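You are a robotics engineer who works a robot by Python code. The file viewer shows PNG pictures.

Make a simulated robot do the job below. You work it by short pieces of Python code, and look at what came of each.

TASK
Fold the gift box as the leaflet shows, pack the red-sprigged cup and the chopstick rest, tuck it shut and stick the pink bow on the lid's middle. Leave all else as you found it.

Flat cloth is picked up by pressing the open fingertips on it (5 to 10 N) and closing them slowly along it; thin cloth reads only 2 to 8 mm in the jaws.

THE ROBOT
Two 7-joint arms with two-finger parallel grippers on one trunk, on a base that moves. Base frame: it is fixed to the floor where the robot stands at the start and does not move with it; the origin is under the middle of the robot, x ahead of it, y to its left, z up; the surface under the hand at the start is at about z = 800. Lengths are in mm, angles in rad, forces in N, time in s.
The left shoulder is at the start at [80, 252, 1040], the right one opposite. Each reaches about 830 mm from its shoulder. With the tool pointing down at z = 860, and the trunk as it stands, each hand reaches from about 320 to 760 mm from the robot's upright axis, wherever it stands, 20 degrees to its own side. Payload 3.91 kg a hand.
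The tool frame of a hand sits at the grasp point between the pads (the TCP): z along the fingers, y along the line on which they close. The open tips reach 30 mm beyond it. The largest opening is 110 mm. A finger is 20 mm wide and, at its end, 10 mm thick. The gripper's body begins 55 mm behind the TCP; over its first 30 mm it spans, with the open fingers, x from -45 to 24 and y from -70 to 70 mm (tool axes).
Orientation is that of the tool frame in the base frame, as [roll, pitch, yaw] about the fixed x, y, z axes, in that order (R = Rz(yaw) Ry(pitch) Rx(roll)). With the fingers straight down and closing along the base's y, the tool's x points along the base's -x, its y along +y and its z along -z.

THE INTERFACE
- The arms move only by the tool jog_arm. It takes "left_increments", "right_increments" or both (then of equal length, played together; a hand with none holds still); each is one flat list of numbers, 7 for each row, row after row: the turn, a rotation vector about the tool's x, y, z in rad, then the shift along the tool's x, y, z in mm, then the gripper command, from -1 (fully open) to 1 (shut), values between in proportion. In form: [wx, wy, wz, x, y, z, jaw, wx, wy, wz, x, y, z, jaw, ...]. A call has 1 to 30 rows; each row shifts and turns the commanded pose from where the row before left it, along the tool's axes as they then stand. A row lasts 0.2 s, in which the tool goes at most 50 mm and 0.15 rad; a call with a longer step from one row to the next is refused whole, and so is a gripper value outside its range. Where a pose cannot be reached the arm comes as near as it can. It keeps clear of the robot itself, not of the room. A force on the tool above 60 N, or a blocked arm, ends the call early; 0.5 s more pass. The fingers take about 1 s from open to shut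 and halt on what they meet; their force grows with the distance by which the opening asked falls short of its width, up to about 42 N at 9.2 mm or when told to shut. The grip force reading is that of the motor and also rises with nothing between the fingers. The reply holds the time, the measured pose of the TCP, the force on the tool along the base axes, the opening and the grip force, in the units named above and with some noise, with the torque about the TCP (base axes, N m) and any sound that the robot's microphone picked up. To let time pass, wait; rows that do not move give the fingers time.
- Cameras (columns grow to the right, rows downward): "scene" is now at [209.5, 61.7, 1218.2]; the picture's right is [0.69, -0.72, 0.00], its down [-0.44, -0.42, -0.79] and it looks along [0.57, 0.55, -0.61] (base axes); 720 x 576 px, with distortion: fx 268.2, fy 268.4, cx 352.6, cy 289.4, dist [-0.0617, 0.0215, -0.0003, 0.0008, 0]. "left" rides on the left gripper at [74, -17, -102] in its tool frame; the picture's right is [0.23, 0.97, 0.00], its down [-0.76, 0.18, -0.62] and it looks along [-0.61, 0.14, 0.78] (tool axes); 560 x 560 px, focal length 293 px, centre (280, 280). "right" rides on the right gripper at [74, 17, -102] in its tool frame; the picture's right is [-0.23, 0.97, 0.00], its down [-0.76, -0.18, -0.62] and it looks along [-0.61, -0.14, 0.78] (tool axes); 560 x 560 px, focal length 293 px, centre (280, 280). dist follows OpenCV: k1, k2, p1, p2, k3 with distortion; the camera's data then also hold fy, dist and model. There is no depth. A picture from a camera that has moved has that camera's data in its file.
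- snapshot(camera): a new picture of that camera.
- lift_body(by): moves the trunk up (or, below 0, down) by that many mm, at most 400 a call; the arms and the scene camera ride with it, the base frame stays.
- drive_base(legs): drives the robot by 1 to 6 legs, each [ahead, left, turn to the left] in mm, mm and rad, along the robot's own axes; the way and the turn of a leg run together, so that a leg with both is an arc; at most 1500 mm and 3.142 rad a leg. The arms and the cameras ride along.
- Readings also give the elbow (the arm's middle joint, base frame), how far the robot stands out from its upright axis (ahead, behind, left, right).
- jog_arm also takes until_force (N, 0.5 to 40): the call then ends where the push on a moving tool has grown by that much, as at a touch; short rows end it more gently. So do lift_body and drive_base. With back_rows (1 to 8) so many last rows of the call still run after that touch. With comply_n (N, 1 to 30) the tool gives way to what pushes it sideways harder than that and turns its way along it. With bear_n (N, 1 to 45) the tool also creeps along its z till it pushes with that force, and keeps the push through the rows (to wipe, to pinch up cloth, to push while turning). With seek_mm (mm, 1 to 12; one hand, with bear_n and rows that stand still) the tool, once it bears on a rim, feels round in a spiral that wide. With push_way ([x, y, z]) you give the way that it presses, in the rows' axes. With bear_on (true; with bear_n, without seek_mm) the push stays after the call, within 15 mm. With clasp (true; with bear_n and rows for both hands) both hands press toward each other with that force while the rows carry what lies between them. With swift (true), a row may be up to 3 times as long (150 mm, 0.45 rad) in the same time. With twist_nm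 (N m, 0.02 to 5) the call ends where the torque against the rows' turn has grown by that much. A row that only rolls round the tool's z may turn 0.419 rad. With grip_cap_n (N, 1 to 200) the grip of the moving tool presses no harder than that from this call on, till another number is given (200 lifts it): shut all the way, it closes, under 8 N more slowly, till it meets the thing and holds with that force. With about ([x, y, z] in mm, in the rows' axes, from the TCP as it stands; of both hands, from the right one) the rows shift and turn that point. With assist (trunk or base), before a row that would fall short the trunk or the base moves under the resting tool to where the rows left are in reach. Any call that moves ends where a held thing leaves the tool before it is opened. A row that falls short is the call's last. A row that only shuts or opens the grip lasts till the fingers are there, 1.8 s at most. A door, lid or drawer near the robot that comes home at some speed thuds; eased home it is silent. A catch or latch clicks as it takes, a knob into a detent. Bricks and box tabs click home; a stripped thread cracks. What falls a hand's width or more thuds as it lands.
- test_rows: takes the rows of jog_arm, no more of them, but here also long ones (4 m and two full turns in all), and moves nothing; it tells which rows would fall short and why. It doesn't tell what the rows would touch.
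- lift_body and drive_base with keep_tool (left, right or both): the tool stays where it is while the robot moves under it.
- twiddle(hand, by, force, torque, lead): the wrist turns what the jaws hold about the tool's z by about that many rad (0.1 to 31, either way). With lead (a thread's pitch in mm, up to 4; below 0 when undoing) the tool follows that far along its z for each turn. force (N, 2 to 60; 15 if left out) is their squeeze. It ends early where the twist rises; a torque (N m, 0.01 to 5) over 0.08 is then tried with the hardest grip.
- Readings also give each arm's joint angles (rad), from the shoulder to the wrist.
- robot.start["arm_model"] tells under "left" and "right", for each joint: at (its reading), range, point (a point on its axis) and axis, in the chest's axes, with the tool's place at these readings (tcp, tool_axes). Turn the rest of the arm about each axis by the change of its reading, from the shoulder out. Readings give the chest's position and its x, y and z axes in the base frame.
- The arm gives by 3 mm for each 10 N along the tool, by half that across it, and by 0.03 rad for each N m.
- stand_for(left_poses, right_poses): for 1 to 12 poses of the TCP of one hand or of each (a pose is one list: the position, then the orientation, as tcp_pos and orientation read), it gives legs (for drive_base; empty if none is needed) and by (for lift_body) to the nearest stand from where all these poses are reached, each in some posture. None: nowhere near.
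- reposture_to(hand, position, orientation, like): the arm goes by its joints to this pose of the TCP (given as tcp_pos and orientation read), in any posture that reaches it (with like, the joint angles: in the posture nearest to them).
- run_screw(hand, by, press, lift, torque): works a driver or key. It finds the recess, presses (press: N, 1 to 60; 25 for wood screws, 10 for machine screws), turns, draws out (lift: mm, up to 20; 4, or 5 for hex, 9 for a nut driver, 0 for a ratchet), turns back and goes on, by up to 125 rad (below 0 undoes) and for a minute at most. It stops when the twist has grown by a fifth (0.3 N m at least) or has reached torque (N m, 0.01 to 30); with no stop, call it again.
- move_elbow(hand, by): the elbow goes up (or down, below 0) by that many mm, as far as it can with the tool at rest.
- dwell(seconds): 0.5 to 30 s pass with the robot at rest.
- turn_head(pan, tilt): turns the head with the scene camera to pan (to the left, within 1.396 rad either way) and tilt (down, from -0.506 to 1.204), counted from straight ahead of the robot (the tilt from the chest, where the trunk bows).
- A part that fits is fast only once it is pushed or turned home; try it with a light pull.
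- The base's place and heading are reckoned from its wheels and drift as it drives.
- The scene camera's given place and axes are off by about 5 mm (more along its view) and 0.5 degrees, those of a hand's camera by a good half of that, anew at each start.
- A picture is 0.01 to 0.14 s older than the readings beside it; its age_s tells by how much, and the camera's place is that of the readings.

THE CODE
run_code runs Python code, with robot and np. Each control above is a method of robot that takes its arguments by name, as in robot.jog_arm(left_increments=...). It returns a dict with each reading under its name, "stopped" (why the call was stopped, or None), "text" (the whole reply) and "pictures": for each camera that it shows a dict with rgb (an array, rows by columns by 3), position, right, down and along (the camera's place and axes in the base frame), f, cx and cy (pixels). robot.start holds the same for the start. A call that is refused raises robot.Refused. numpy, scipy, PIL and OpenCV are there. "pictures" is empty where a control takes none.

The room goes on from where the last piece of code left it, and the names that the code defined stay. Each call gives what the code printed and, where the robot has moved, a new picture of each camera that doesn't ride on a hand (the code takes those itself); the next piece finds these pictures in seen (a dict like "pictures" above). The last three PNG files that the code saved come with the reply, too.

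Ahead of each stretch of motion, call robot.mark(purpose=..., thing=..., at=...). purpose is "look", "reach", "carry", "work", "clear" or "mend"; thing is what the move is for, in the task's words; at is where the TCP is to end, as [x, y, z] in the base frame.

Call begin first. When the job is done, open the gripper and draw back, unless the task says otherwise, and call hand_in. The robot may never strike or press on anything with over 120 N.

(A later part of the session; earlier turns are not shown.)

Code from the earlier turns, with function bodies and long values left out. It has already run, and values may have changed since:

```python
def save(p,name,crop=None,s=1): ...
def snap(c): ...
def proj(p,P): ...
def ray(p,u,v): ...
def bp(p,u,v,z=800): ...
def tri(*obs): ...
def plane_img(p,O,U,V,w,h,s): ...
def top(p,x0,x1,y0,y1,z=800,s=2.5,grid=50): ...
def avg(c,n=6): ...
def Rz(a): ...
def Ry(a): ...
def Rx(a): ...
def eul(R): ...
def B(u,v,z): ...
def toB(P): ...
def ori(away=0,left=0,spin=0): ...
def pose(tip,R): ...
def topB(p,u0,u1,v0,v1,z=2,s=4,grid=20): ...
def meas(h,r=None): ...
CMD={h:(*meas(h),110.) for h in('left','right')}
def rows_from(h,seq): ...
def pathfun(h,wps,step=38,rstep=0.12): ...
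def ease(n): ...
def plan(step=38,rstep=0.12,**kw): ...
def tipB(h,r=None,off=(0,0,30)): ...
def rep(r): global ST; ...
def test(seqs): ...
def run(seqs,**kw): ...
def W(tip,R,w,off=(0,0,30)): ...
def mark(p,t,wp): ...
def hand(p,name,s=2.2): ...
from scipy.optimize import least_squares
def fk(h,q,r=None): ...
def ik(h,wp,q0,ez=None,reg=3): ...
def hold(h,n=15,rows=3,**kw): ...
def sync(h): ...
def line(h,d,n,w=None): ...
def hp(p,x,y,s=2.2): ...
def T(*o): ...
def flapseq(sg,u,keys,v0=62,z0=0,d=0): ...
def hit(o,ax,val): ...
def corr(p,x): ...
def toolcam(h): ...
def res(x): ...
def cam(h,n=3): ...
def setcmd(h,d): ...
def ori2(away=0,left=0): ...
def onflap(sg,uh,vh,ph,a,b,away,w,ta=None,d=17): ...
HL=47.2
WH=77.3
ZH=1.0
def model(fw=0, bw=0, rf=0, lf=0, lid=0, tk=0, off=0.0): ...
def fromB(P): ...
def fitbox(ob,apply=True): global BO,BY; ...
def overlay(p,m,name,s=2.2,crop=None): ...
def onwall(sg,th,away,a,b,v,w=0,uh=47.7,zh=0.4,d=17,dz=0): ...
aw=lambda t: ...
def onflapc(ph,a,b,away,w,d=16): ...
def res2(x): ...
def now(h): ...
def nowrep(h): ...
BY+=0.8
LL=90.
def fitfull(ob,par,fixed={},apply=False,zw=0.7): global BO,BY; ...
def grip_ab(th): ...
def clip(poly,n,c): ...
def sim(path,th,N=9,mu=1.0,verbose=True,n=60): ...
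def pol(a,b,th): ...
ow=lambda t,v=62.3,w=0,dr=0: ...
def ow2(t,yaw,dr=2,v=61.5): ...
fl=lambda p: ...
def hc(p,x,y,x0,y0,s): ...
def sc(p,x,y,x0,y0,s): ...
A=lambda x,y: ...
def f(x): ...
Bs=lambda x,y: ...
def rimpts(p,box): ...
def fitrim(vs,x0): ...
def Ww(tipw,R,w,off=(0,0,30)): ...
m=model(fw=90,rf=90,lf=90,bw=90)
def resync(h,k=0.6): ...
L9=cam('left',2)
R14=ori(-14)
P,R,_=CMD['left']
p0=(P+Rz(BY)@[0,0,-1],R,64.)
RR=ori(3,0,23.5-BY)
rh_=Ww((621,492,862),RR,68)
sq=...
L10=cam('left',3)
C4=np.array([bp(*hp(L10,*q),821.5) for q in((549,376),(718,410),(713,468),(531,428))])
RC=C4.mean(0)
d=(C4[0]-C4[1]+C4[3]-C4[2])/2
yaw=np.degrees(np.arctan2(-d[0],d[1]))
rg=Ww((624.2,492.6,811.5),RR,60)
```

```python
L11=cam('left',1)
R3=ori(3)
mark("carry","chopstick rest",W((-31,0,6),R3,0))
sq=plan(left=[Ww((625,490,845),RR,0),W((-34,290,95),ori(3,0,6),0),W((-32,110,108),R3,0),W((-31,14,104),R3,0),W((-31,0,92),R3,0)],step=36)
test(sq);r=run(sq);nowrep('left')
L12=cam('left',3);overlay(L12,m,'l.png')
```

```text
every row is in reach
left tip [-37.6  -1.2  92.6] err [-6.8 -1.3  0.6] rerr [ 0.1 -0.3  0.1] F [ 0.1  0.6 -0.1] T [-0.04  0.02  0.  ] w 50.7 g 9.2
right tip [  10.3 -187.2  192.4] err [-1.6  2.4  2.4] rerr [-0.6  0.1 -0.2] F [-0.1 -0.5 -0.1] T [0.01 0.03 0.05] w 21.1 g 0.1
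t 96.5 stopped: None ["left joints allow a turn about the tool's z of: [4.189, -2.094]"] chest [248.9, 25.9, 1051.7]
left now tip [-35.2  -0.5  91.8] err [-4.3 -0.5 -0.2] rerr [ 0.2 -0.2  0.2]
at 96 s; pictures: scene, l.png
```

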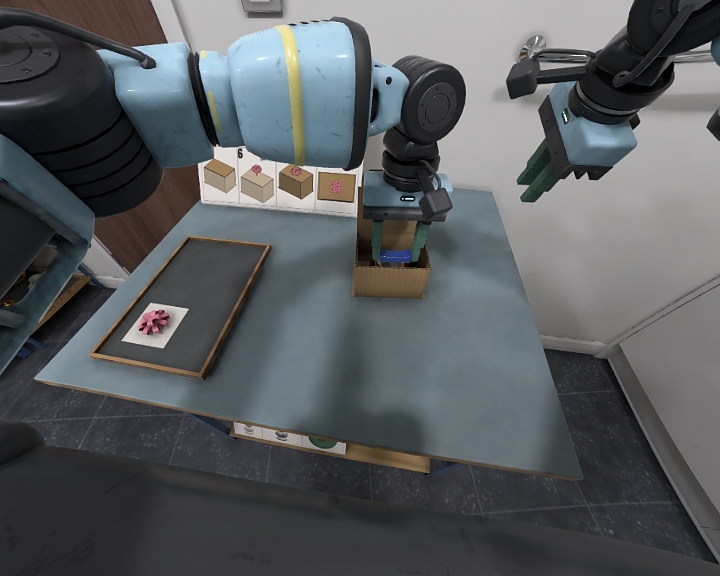

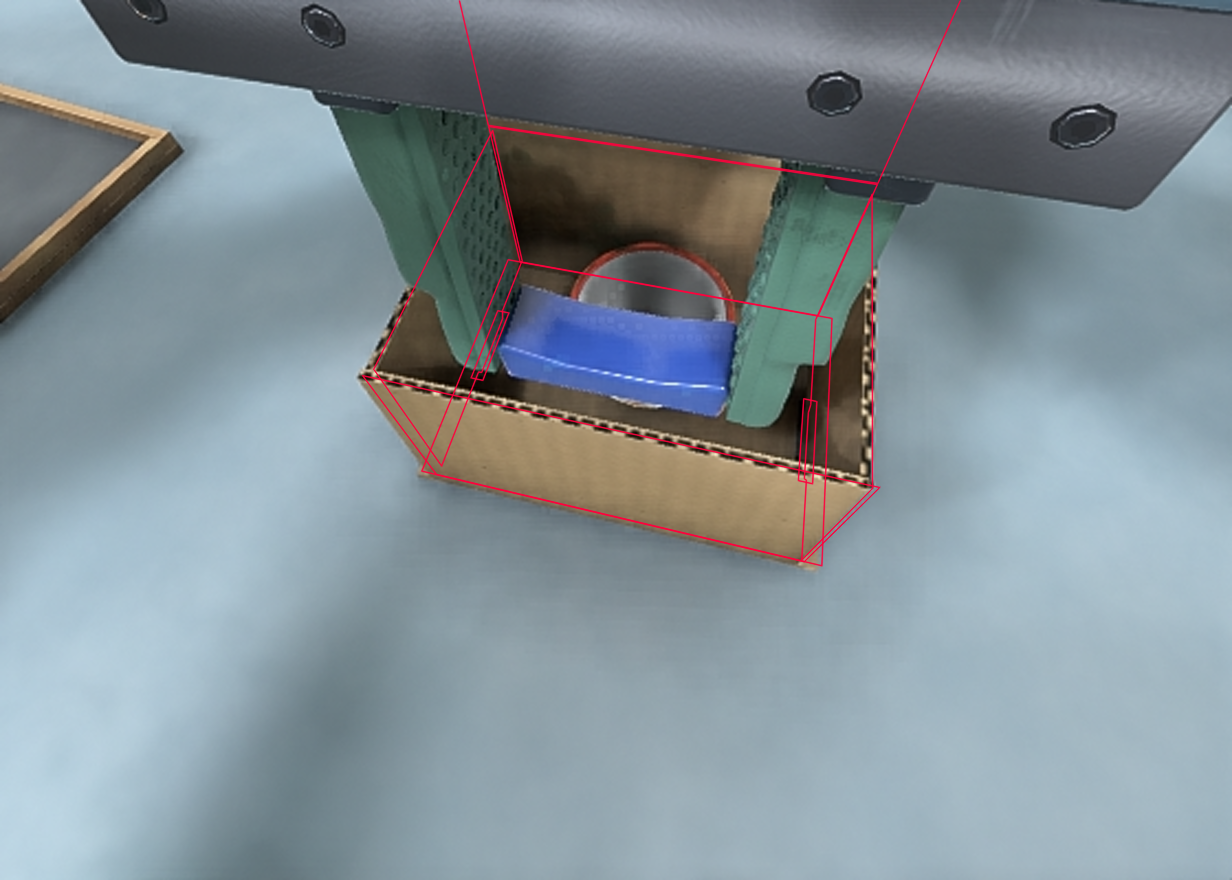

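```python
pts=np.array([hit(hp(L12,*q),2,41) for q in((572,292),(600,258),(650,243),(700,260),(733,300))]);s=least_squares(lambda c:np.linalg.norm(pts[:,:2]-c,axis=1)-28.7,[10,0]);print('cup',s.x,s.fun)
resync('left',0.9)
r=run(plan(left=[W((-31,0,84),R3,0),W((-31,0,50),R3,0)],step=18));nowrep('left')
L13=cam('left',2);overlay(L13,m,'l.png')
```

```text
cup [ 9.855 -0.686] [-0.634 -0.026  0.675 -0.549 -0.285]
left tip [-30.4  -3.1  48.8] err [ 0.8 -3.1 -1.3] rerr [ 0.   0.3 -0.4] F [-0.6  1.3  0.4] T [-0.01  0.03 -0.01] w 50.7 g 9.5
right tip [  10.4 -187.2  192.2] err [-1.5  2.4  2.2] rerr [-0.6  0.1 -0.2] F [ 0.5 -0.5  0.3] T [ 0.02 -0.01 -0.02] w 21.1 g 0.1
t 97.6 stopped: None ["left joints allow a turn about the tool's z of: [4.189, -2.094]"] chest [249.0, 25.9, 1051.7]
left now tip [-29.5  -2.4  48.9] err [ 1.7 -2.4 -1.1] rerr [ 0.   0.4 -0.3]
at 98 s; pictures: scene, l.png
```

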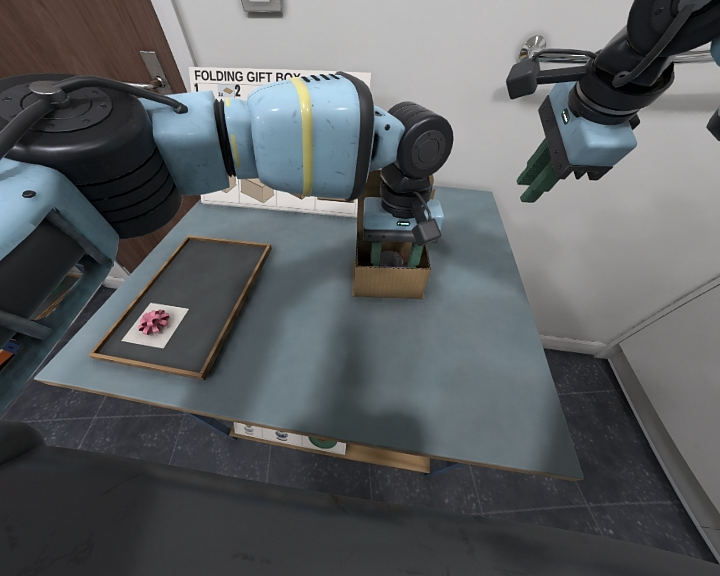

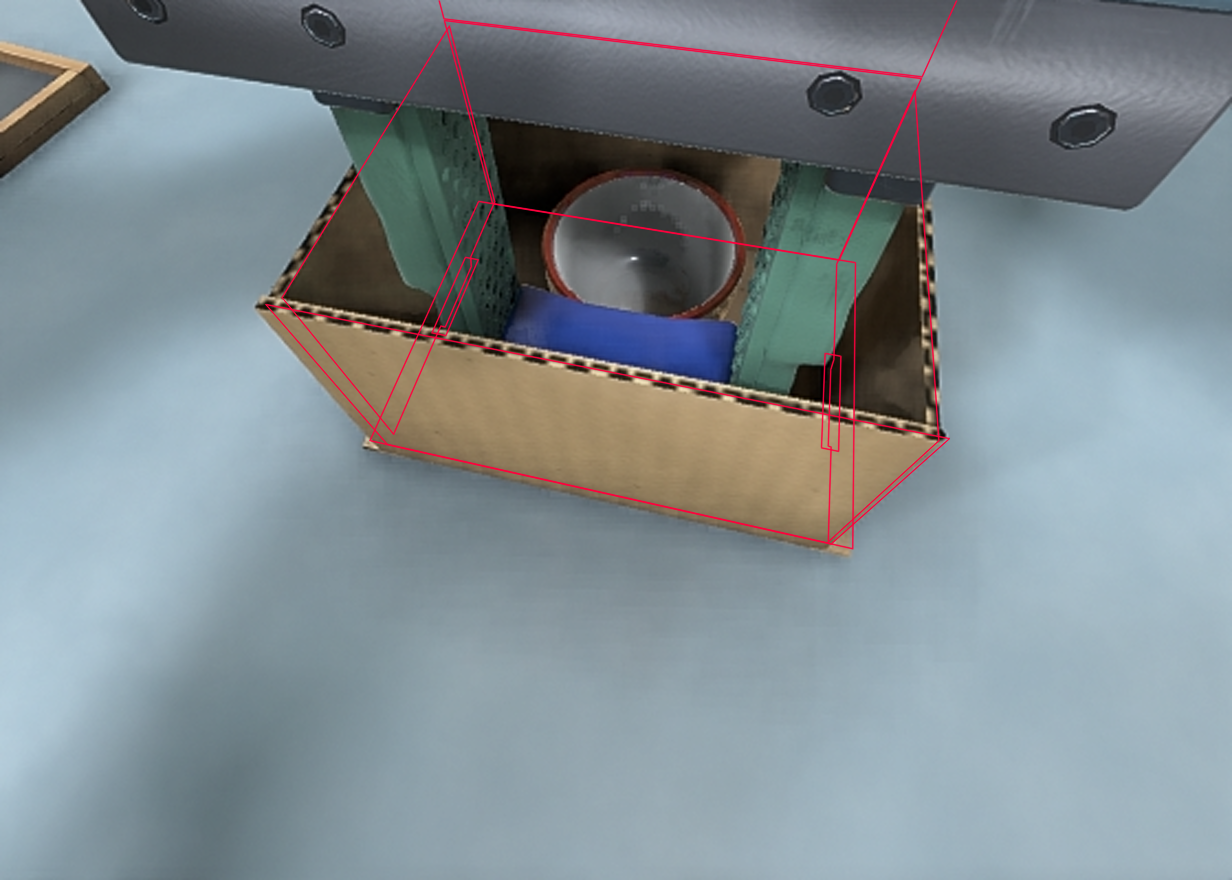

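```python
r=run(plan(left=[W((-32.7,1,42),R3,0),W((-32.2,1,12),R3,0)],step=12));nowrep('left')
r=run({'left':line('left',(0,0,-8),6)},until_force=2);nowrep('left')
L13=cam('left',1);overlay(L13,m,'l.png',1.6)
```

```text
left tip [-31.2  -1.7  11.5] err [ 1.2 -2.7 -0.6] rerr [ 0.   0.3 -0.4] F [ 0.5 -0.4 -0.3] T [-0.02  0.01  0.02] w 50.7 g 9.5
right tip [  10.4 -187.2  192.3] err [-1.5  2.4  2.3] rerr [-0.6  0.1 -0.2] F [1.1 0.1 0.5] T [0.   0.04 0.02] w 21.1 g 0.0
t 98.9 stopped: None ["left joints allow a turn about the tool's z of: [4.189, -2.094]"] chest [249.0, 25.9, 1051.6]
left now tip [-29.9  -0.2  11.2] err [ 2.4 -1.2 -0.8] rerr [ 0.   0.3 -0.2]
left tip [-30.7  -0.7   7.9] err [ 1.7 -1.7  3.8] rerr [ 0.   0.3 -0.4] F [1.1 1.1 0.5] T [-0.02  0.01  0.  ] w 50.7 g 9.5
right tip [  10.3 -187.2  192.2] err [-1.6  2.4  2.2] rerr [-0.6  0.1 -0.2] F [0.6 0.2 0.1] T [-0.   -0.04  0.02] w 21.1 g 0.1
t 100.6 stopped: stopped in row 6 (left hand): the force on the tool changed by as much as was asked; the commanded pose now lies on the row's line, as far along as the tool got ["left joints allow a turn about the tool's z of: [4.189, -2.094]", "stopped in row 6 (left hand): the force on the tool changed by as much as was asked; the commanded pose now lies on the row's line, as far along as the tool got"] chest [248.9, 25.9, 1051.6]
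left now tip [-28.4   0.4   7. ] err [ 2.3  1.1 -0.8] rerr [-0.  -0.1 -0.1]
at 101 s; pictures: scene, l.png
```

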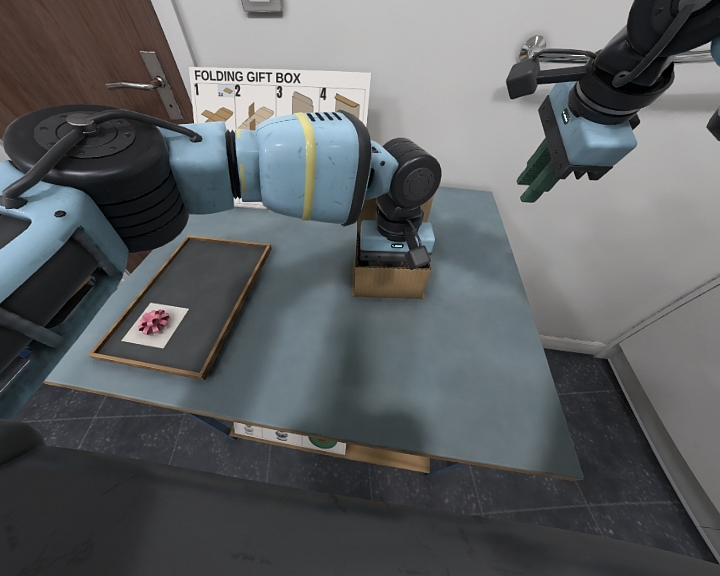

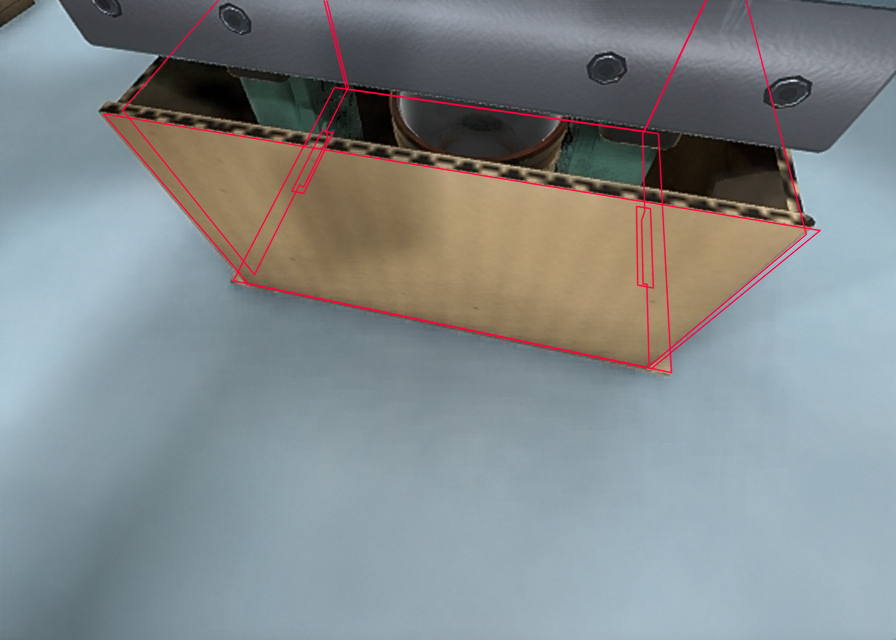

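```python
CMD['left']=W((-32.2,1,7.6),R3,0)
p0=W((-32.2,1,7.2),R3,60)
mark("clear","chopstick rest",W((-25,5,105),R3,60))
CM=CMD['left'];CMD['left']=p0;s=[p0,p0]+plan(left=[W((-32.2,1,60),R3,60),W((-25,5,108),ori(5,0,0),66)],step=28)['left'];CMD['left']=CM
r=run({'left':s});nowrep('left')
L13=cam('left',3);hand(L13,'l.png')
RHd=ori(0,60,90)
sqL=plan(left=[W((-22,95,112),ori(2,22,25),85),W((-5,118,85),ori(0,50,75),110),W((0,88,60),RHd,110)],step=36,rstep=0.14)
test({'left':sqL['left']+[W((0,40,32),RHd,110)]})
# right hand: crease and close
CU,CZ=HL,ZH+WH+.5+LL
def rflap(sg,w,rt=7,v=-18,cu=None,cz=None):
    return W(((CU if cu is None else cu)-rt*np.sin(np.radians(sg)),v,(CZ if cz is None else cz)+rt*np.cos(np.radians(sg))),ori(-sg,0,-90),w)
rs=[rflap(20,24,45),rflap(20,24),rflap(40,0),rflap(65,0),rflap(92,0),rflap(50,60),W((34,-18,140),ori(-20,0,-90),60),W((-30,-18,115),ori(12,0,-90),40),W((-40,-18,76),ori(-15,0,-90),25)]
test({'left':[sqL['left'][5],sqL['left'][10],sqL['left'][-1]]+[W((0,40,32),RHd,110)]*len(rs),'right':[CMD['right']]*3+rs})
```

```text
left tip [-24.3   1.5 106.9] err [ 0.8 -3.3 -1.1] rerr [-0.3  0.2 -0.4] F [-0.   1.1 -0.3] T [0.03 0.03 0.05] w 65.5 g 0.0
right tip [  10.2 -187.2  192.2] err [-1.7  2.5  2.2] rerr [-0.6  0.1 -0.2] F [-0.3 -0.   1. ] T [ 0.01  0.02 -0.01] w 21.1 g 0.0
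t 102.9 stopped: None ["left joints allow a turn about the tool's z of: [4.189, -1.92]"] chest [249.0, 25.7, 1050.7]
left now tip [-20.8   2.9 108.1] err [ 4.2 -2.   0.1] rerr [-0.2  0.1 -0.4]
every row is in reach
every row is in reach
at 103 s; pictures: scene, l.png
```

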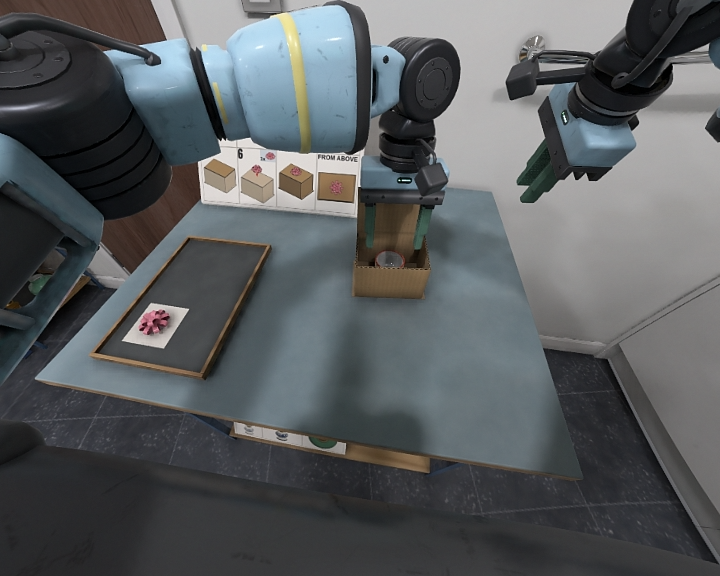

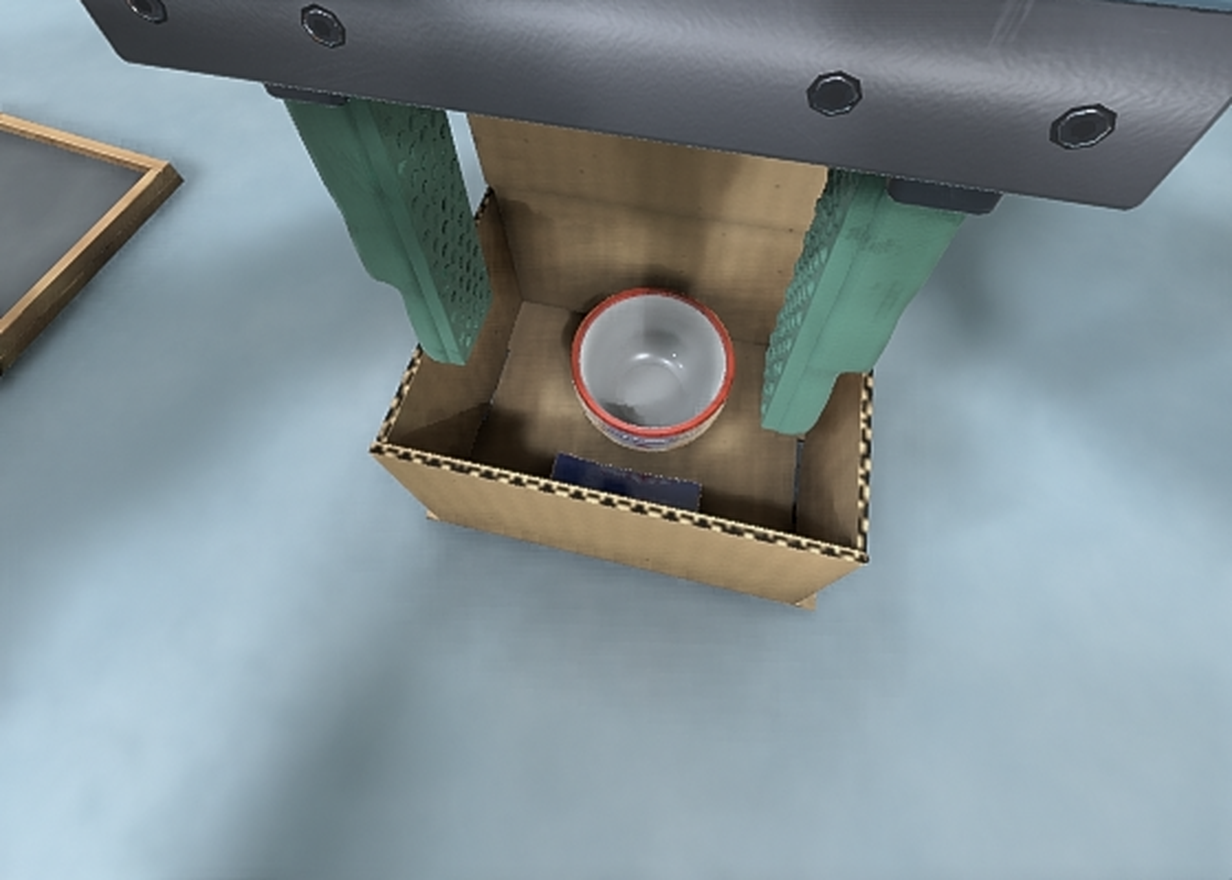

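```python
resync('left',0.5);resync('right',0.6)
mark("reach","gift box",W((0,40,32),RHd,110))
sq=plan(left=[W((-24,95,112),ori(2,22,25),85),W((-5,118,85),ori(0,50,75),110),W((0,88,60),RHd,110)],right=[W((51,-88,180),ori(-20,0,-90),26)],step=36,rstep=0.135)
test(sq);r=run(sq);nowrep('left');nowrep('right')
L14=cam('left',3);R14p=cam('right',3);m=model(fw=90,rf=89,lf=90,bw=90);overlay(L14,m,'l.png');overlay(R14p,m,'r.png')
```

```text
every row is in reach
left tip [-2.8 89.4 59.9] err [-2.9  1.4 -0.1] rerr [ 0.1 -0.1  0.2] F [ 0.   0.  -0.3] T [-0.04  0.    0.01] w 107.8 g 0.0
right tip [ 51.8 -86.3 181.4] err [0.8 1.7 1.4] rerr [ 0.  -0.1  0. ] F [ 0.2  0.6 -0.9] T [-0.02  0.01 -0.01] w 27.1 g 0.0
t 106.6 stopped: None ["left joints allow a turn about the tool's z of: [5.236, -1.222]", "right joints allow a turn about the tool's z of: [3.665, -2.269]"] chest [249.1, 25.6, 1050.4]
left now tip [ 0.1 91.9 58.4] err [-0.   3.9 -1.5] rerr [ 0.2 -0.1  0.2]
right now tip [ 52.1 -87.  183.6] err [1.1 1.  3.6] rerr [-0.2 -0.1 -0. ]
at 107 s; pictures: scene, l.png, r.png
```

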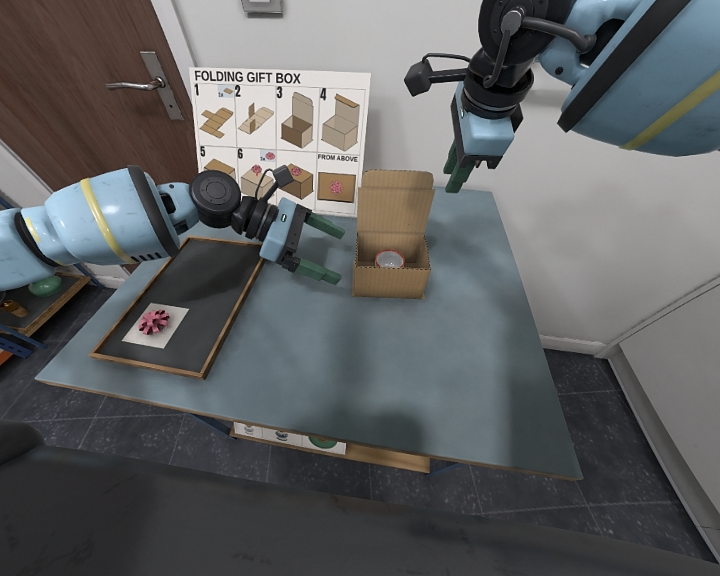

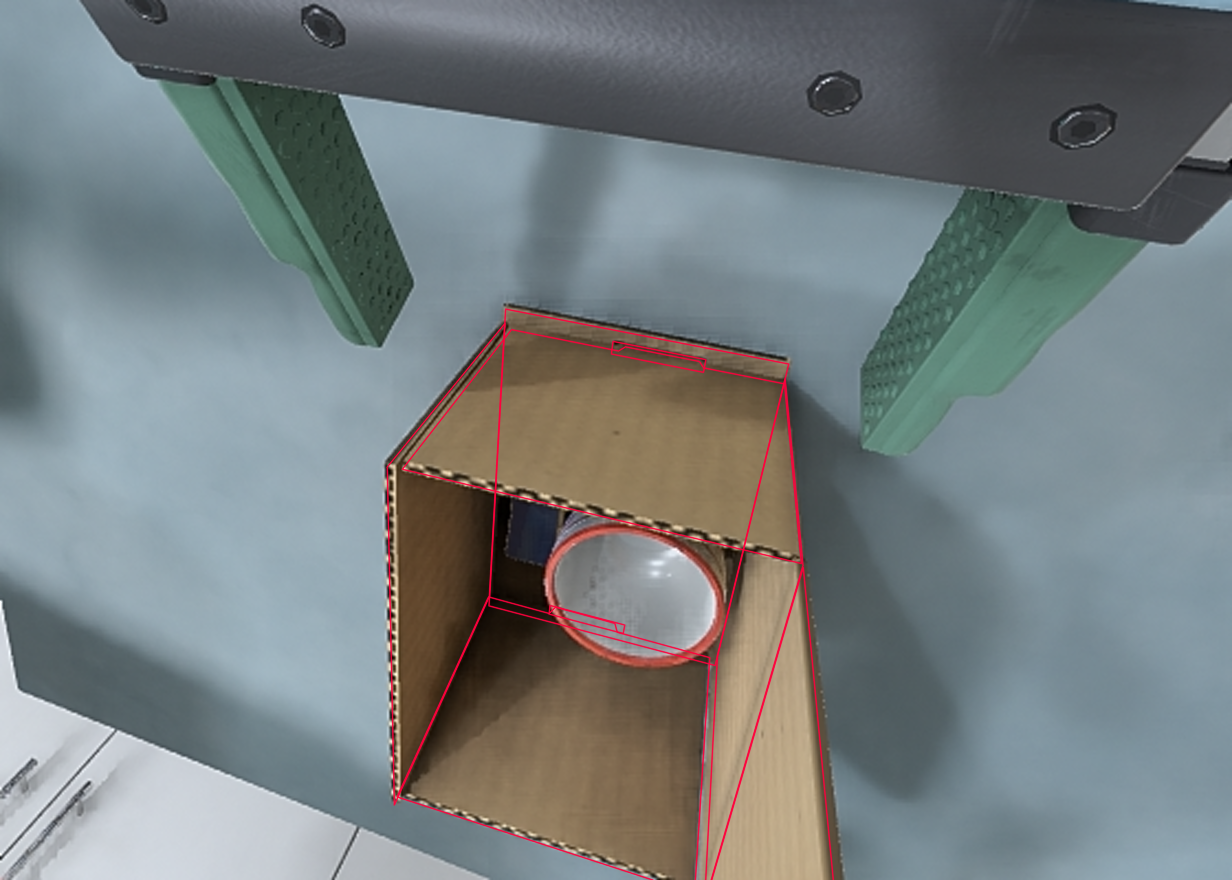

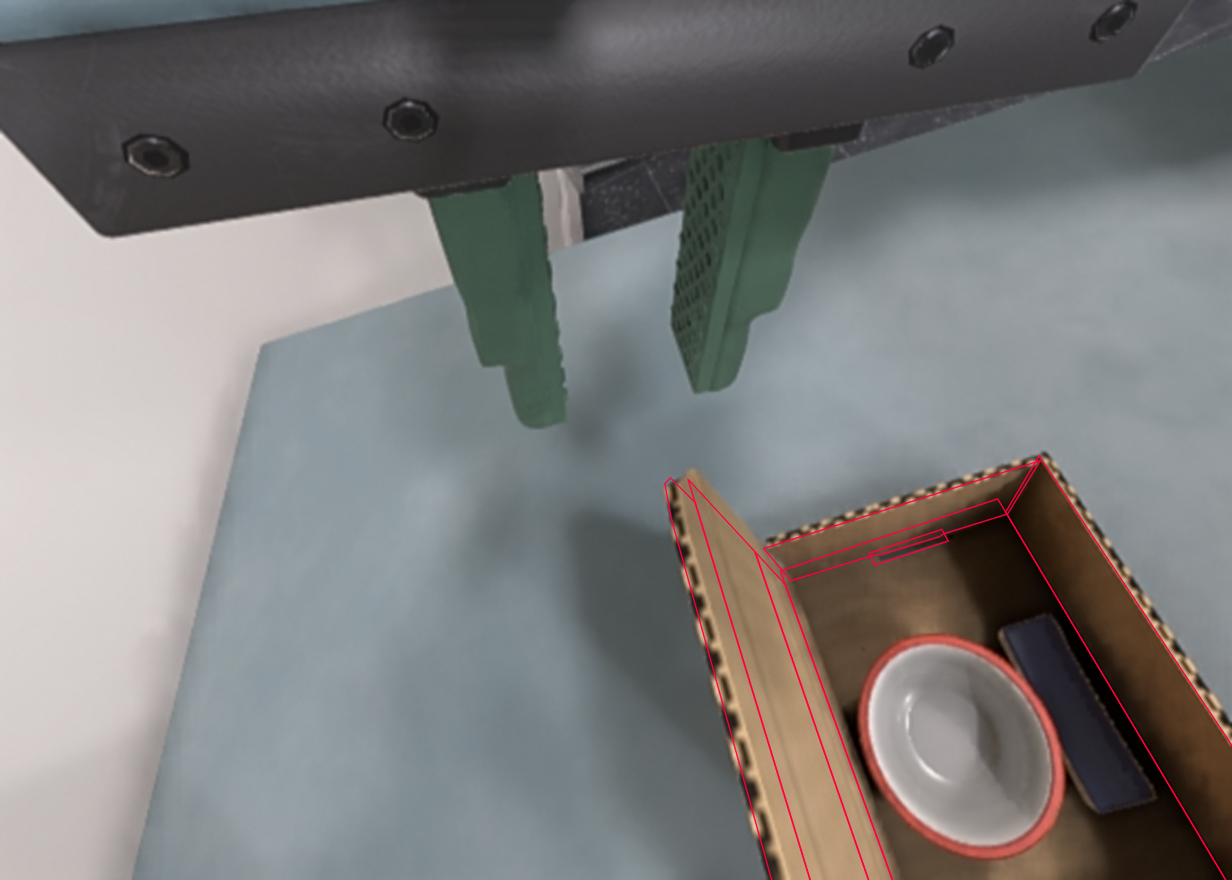

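```python
resync('left',0.6);resync('right',0.7)
lg=W((0,41,33),RHd,110)
sq=plan(left=[lg],right=[W((49,-18,CZ+7),ori(-20,0,-90),26)],step=20)
r=run(sq);nowrep('left');nowrep('right')
P,R=now('left');du=toB(P+30*R[:,2])[0]
r=run({'left':[W((-du*0.8,41,33),RHd,0)]*2},grip_cap_n=10);nowrep('left');nowrep('right')
L14=cam('left',3);R14p=cam('right',3);overlay(L14,m,'l.png');overlay(R14p,m,'r.png')
```

```text
left tip [-1.6 39.2 35.2] err [-1.6 -1.8  2.1] rerr [-0.2  0.2  0.1] F [ 0.9  0.6 -1. ] T [0.03 0.   0.  ] w 107.8 g 0.1
right tip [ 48.3 -17.2 173.9] err [-0.7  0.9 -1.9] rerr [-0.1 -0.  -0.1] F [-0.4  0.5  0. ] T [0.   0.01 0.03] w 27.1 g 0.0
t 108.2 stopped: None ["left joints allow a turn about the tool's z of: [5.236, -1.222]", "right joints allow a turn about the tool's z of: [3.665, -2.443]"] chest [248.2, 25.8, 1050.7]
left now tip [-1.5 41.2 34.4] err [-1.4  0.2  1.4] rerr [-0.1  0.2  0. ]
right now tip [ 48.3 -17.8 175.6] err [-0.7  0.3 -0.2] rerr [-0.1 -0.1 -0.2]
left tip [-1.5 38.5 35. ] err [-2.6 -2.5  1.9] rerr [-0.2  0.2  0.1] F [-0.5 -0.4  0.1] T [ 0.01 -0.01  0.  ] w 95.6 g 0.1
right tip [ 47.7 -17.1 173.9] err [-1.3  0.9 -1.9] rerr [-0.1  0.   0. ] F [ 0.1 -0.   0.3] T [0.02 0.03 0.  ] w 27.1 g 0.1
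t 109.1 stopped: None ["left joints allow a turn about the tool's z of: [5.236, -1.222]"] chest [248.1, 25.8, 1050.7]
left now tip [-0.4 41.3 34.9] err [-1.5  0.4  1.9] rerr [-0.1  0.2  0.1]
right now tip [ 47.9 -17.8 175.6] err [-1.1  0.3 -0.2] rerr [-0.1 -0.1 -0.2]
at 109 s; pictures: scene, l.png, r.png
```

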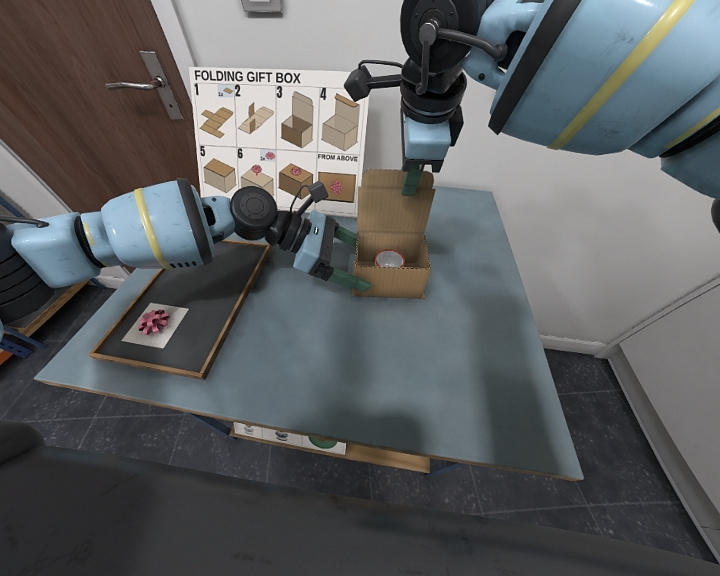

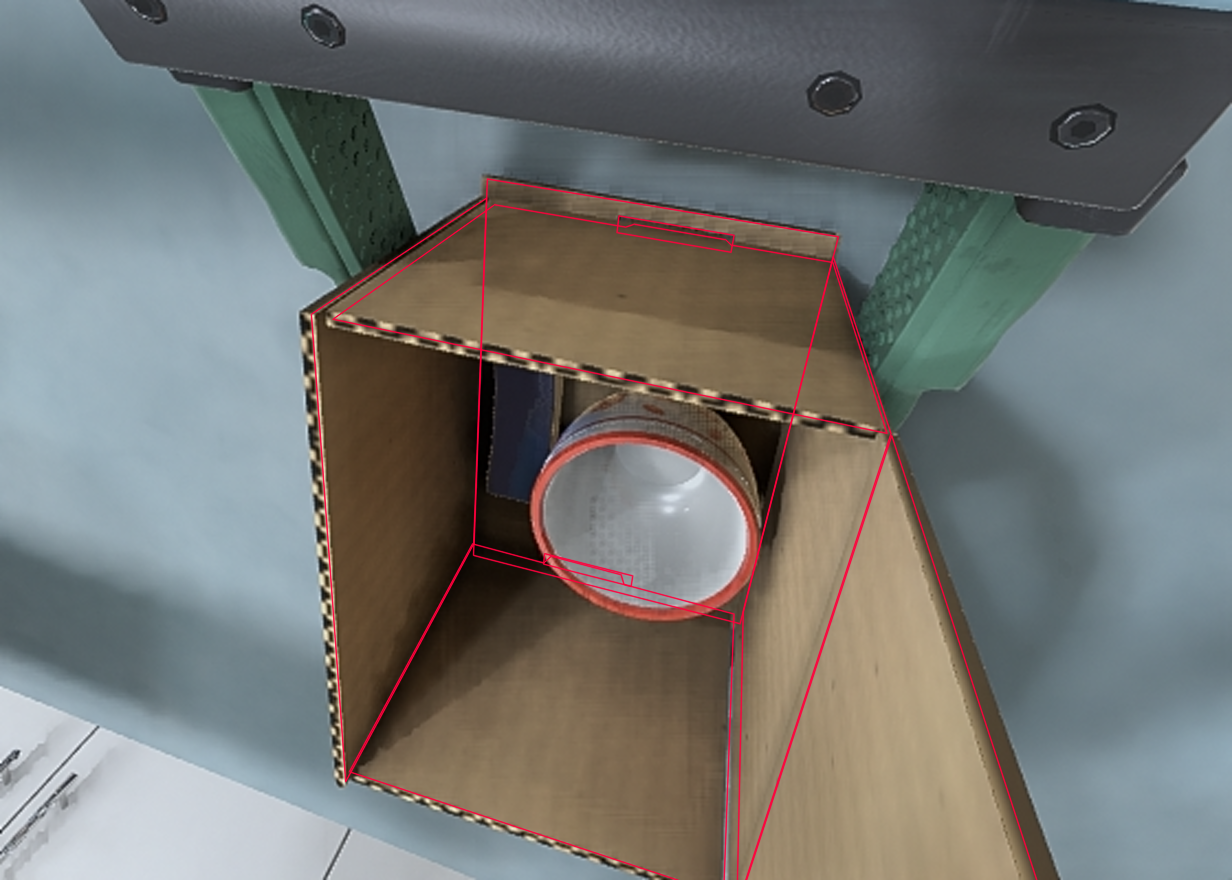

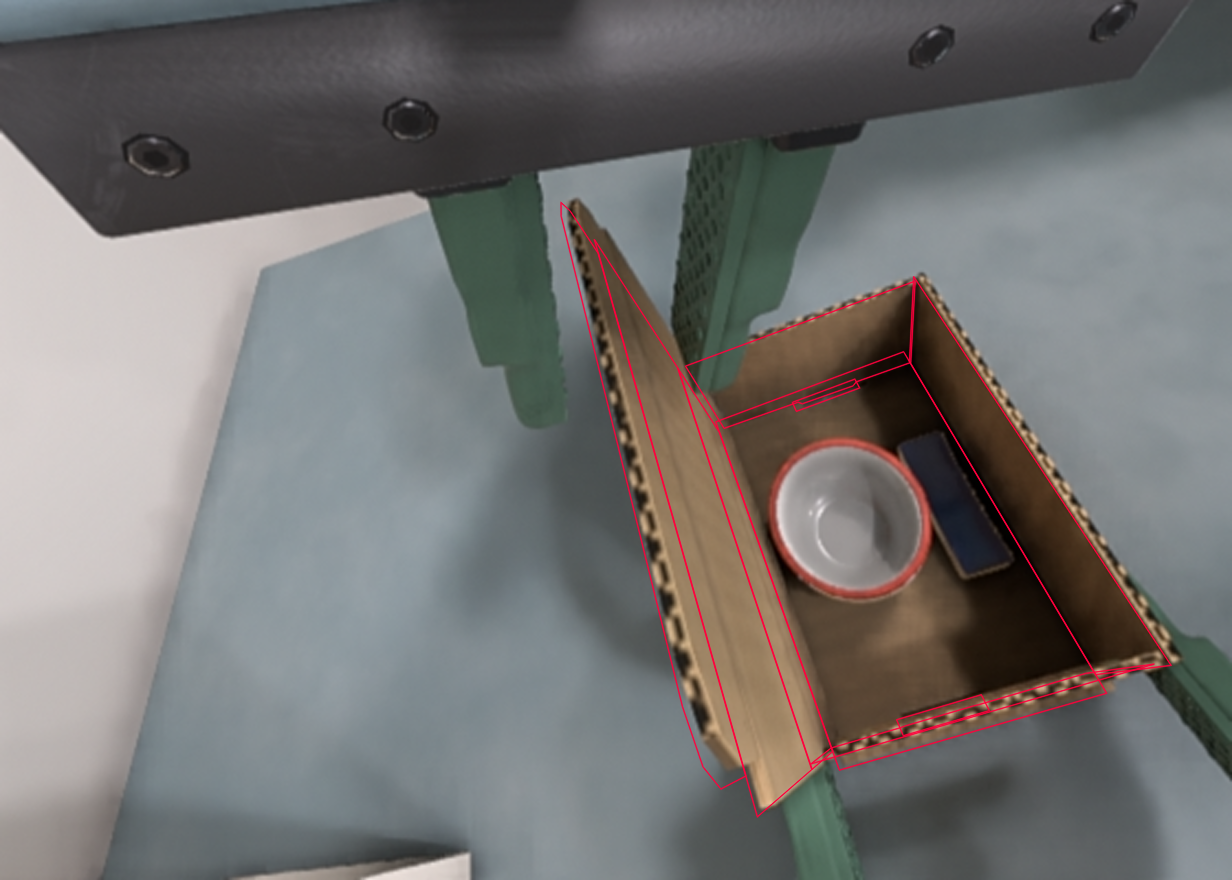

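```python
CU=46.7
mark("work","gift box",rflap(92,0))
s=[rflap(21,14),rflap(24,0),rflap(26,0)]
r=run({'right':s,'left':[CMD['left']]*3},grip_cap_n=10);nowrep('left');nowrep('right')
L14=cam('left',1);R14p=cam('right',1);m=model(fw=90,rf=89,lf=90,bw=90,tk=26);overlay(L14,m,'l.png',1.6);overlay(R14p,m,'r.png',1.6)
```

```text
left tip [-1.5 38.5 35.1] err [-2.7 -2.4  2. ] rerr [-0.2  0.1  0.1] F [ 0.2 -0.8 -0.1] T [ 0.05 -0.02 -0.01] w 94.5 g 8.6
right tip [ 40.8 -16.4 175.1] err [-2.9  1.6 -0.1] rerr [ 0.1 -0.1 -0.2] F [-0.1 -0.5  1.4] T [0.   0.   0.03] w 12.6 g 0.9
t 110.2 stopped: None ["left joints allow a turn about the tool's z of: [5.236, -1.222]", "right joints allow a turn about the tool's z of: [3.665, -2.443]"] chest [248.1, 25.8, 1050.7]
left now tip [-0.3 41.4 34.9] err [-1.5  0.4  1.9] rerr [-0.1  0.2  0.1]
right now tip [ 41.6 -17.9 175.2] err [-2.1  0.1  0.1] rerr [-0.  -0.1 -0.1]
at 110 s; pictures: scene, l.png, r.png
```

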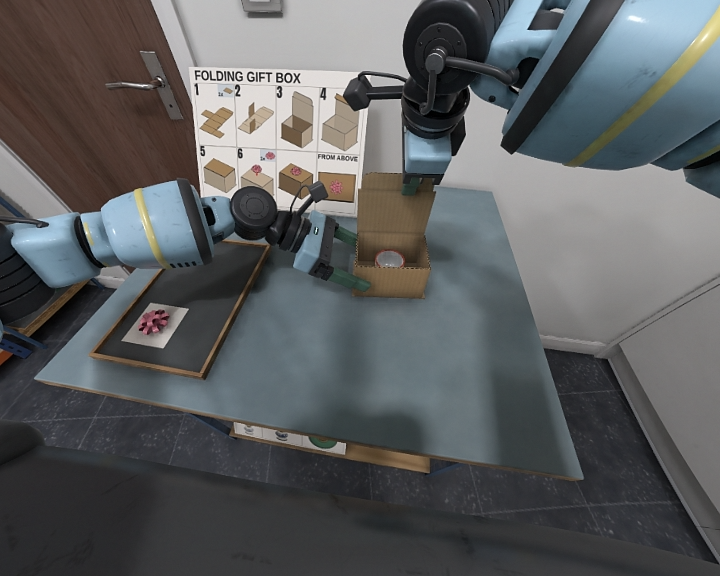

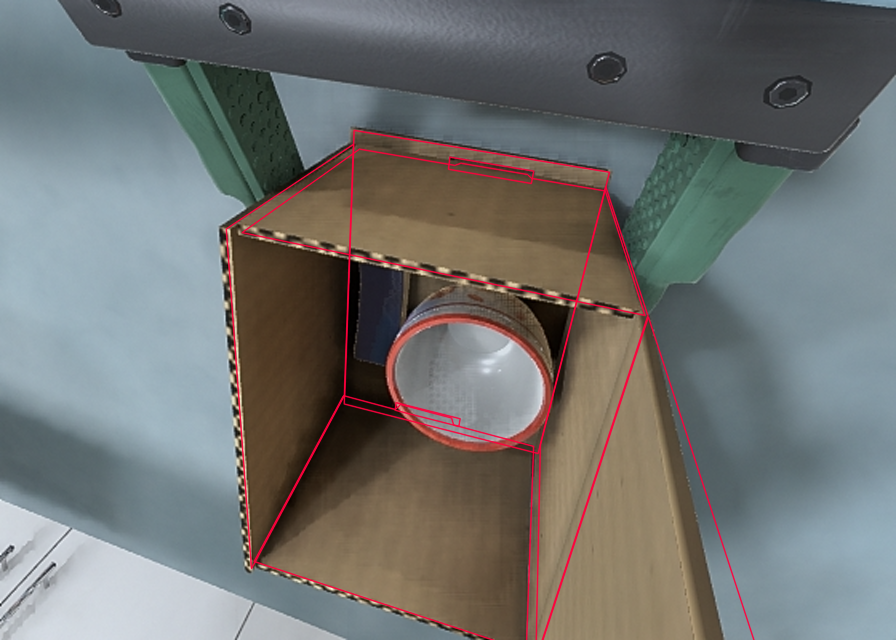

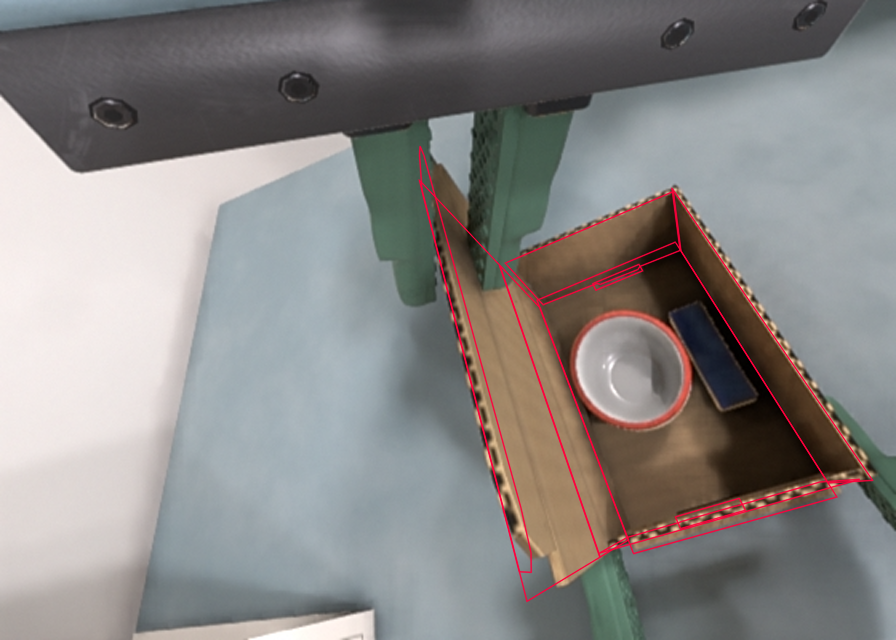

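```python
CU=47.5
r=run({'right':[rflap(26,0)]*2},grip_cap_n=18)
if r['right_opening']>4.5: r=run({'right':[rflap(26,0)]})
nowrep('right')
R14p=cam('right',1);a=overlay(R14p,model(fw=90,rf=89,lf=90,bw=90,tk=26),'a.png',1.6)
s=[rflap(t,0) for t in (29,35,42,49,56,62)]
test({'right':s+[rflap(95,0)]})
r=run({'right':s});nowrep('right')
L14=cam('left',1);R14p=cam('right',1);m=model(fw=90,rf=89,lf=90,bw=90,tk=62);overlay(L14,m,'l.png',1.6);overlay(R14p,m,'r.png',1.6)
```

```text
left tip [-1.1 38.4 35.3] err [-2.2 -2.6  2.3] rerr [0.  0.3 0.2] F [2.  0.1 0. ] T [-0.05  0.07 -0.01] w 94.7 g 9.0
right tip [ 41.7 -17.2 172.7] err [-2.5  0.8 -2.3] rerr [0.1 0.5 0.1] F [-2.2  1.3  0.7] T [0.08 0.23 0.1 ] w 2.1 g 22.9
t 111.1 stopped: None ["right joints allow a turn about the tool's z of: [3.665, -2.443]"] chest [248.0, 25.9, 1050.7]
right now tip [ 41.  -18.1 174.6] err [-3.2 -0.2 -0.4] rerr [ 0.2  0.4 -0. ]
every row is in reach
left tip [-1.  38.2 35.1] err [-2.2 -2.8  2.1] rerr [-0.   0.3  0.3] F [ 1.8 -1.9  0.1] T [0.07 0.06 0.25] w 94.7 g 8.6
right tip [ 39.2 -17.7 171.6] err [-2.2  0.1 -0.7] rerr [ 0.3 -0.3  0.2] F [-2.1  0.   3.7] T [-0.21  0.1  -0.09] w 2.1 g 23.3
t 112.7 stopped: None ["right joints allow a turn about the tool's z of: [3.491, -3.491]"] chest [248.5, 26.0, 1052.1]
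right now tip [ 39.4 -18.4 171.9] err [-2.  -0.6 -0.4] rerr [ 0.4 -0.3  0.2]
at 113 s; pictures: scene, a.png, l.png, r.png
```

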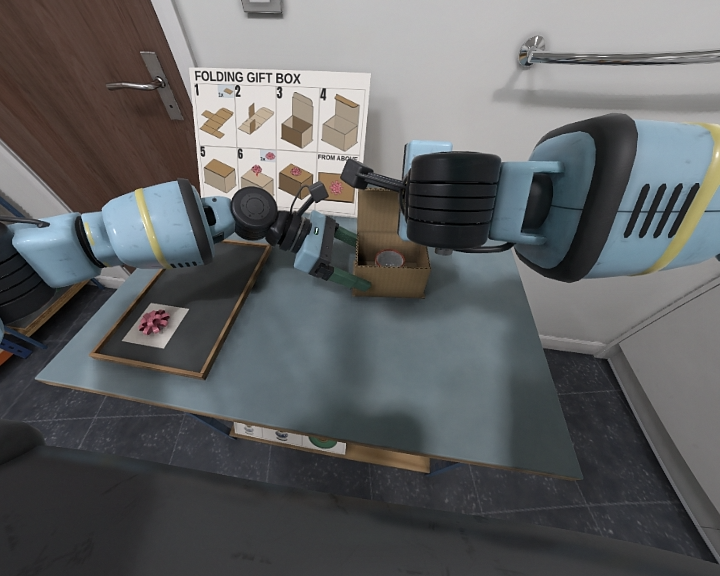

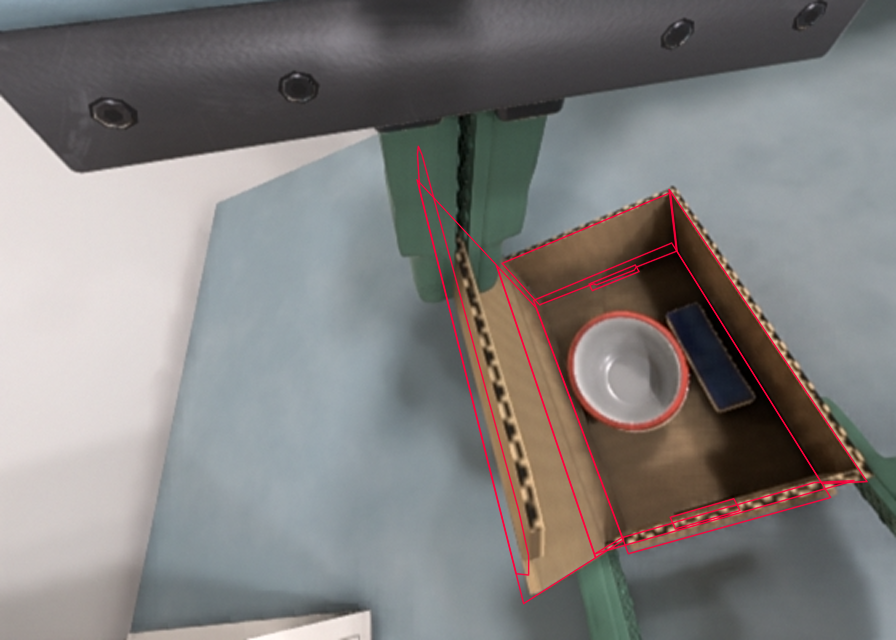

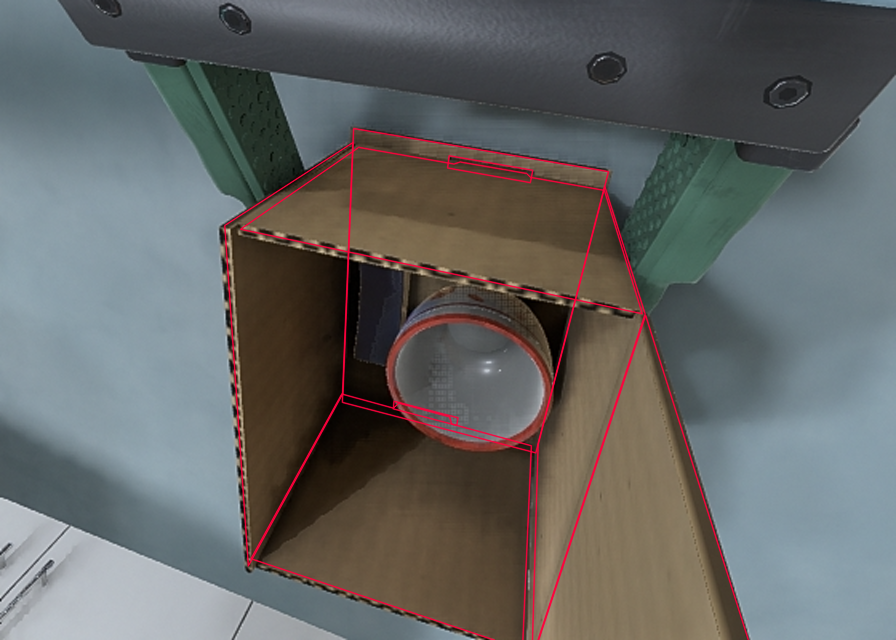

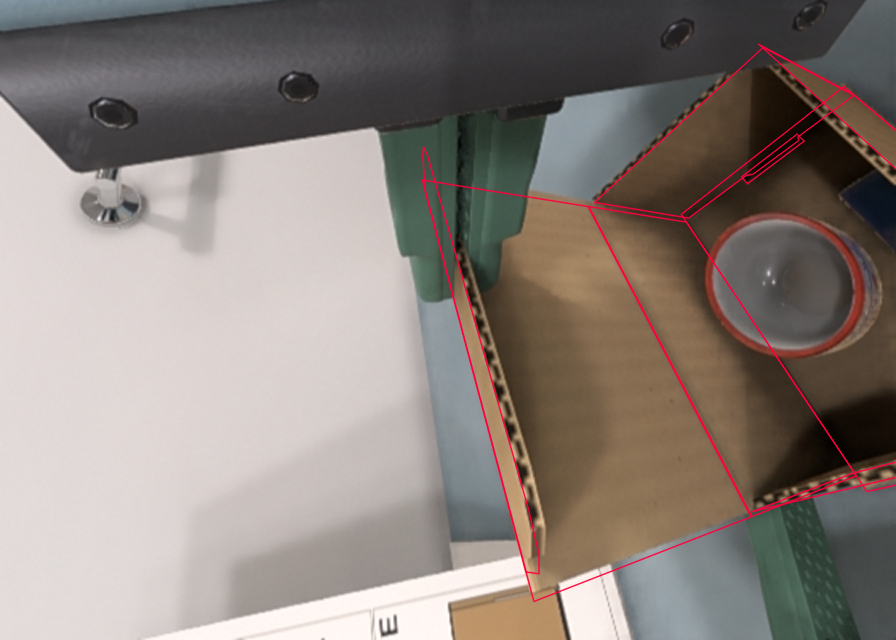

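```python
HZ=ZH+WH+.5
def rl(be,sg,w,r_=65,v=-18):
    c,s_=np.cos(np.radians(be)),np.sin(np.radians(be))
    return W((HL-r_*c+1.5*s_,v,HZ+r_*s_+1.5*c),ori(-sg,0,-90),w,(0,w/2+1.2,30))
r=run({'right':[rflap(t,0) for t in (66,73,80,87,92,95)]});nowrep('right')
R14p=cam('right',1);overlay(R14p,model(fw=90,rf=89,lf=90,bw=90,tk=95),'a.png',1.6)
s=[rflap(90,14),rflap(83,34),rflap(75,54),rflap(67,60,6),rflap(59,60,4),rflap(51,60,-1),rflap(43,60,-8),rflap(35,60,-16,cu=45),rl(67+36,27,60,73),rl(94,19,60,67),rl(84,12,60),rl(73,6,60),rl(61,1,60),rl(49,-3,60),rl(39,-6,60),rl(34,-7.5,60),rl(32,-8,60)]
for q in s[6:11]:print(toB(q[0]+q[1]@[0,31,30]).round(),toB(q[0]+q[1]@[0,-31,30]).round())
test({'right':s})
mark("work","gift box",s[-1])
r=run({'right':s},grip_cap_n=200);nowrep('right')
L14=cam('left',2);R14p=cam('right',2);m=model(fw=90,rf=89,lf=90,bw=90,lid=58,tk=46);overlay(L14,m,'l.png');overlay(R14p,m,'r.png')
```

```text
left tip [-0.7 39.5 34.6] err [-2.  -1.5  1.5] rerr [-0.2  0.2  0.3] F [ 0.9  1.3 -0.3] T [-0.09  0.08  0.09] w 94.7 g 8.8
right tip [ 39.4 -17.  169.2] err [-1.1  0.8  0.9] rerr [ 0.3 -0.3  0.2] F [-0.8 -0.3  5.5] T [-0.08 -0.06 -0.02] w 2.1 g 23.2
t 114.3 stopped: None ["right joints allow a turn about the tool's z of: [1.92, -4.014]"] chest [249.2, 24.7, 1051.8]
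right now tip [ 39.8 -16.2 169.4] err [-0.8  1.6  1. ] rerr [ 0.3 -0.3  0.4]
[ 76. -18. 184.] [ 30. -18. 142.]
[ 80. -18. 173.] [ 29. -18. 138.]
[ 65. -18. 150.] [ 10. -18. 121.]
[ 53. -18. 145.] [ -5. -18. 125.]
[ 42. -18. 144.] [-19. -18. 131.]
every row is in reach
left tip [-1.3 38.5 34.1] err [-2.3 -2.4  1. ] rerr [-0.2  0.2 -0.2] F [-1.3  0.5  0.2] T [-0.03 -0.01 -0.21] w 94.8 g 8.9
right tip [-39.8 -16.5 118.3] err [-1.8  1.5 -0.6] rerr [ 0.1 -0.2  0.2] F [ 0.2 -0.5  2. ] T [ 0.01 -0.08  0.  ] w 60.5 g 0.2
t 118.1 stopped: None ["right joints allow a turn about the tool's z of: [4.014, -2.443]"] chest [247.9, 25.2, 1051.8]
right now tip [-40.2 -16.6 119.9] err [-2.2  1.4  1. ] rerr [-0.  -0.1  0.1]
at 118 s; pictures: scene, a.png, l.png, r.png
```

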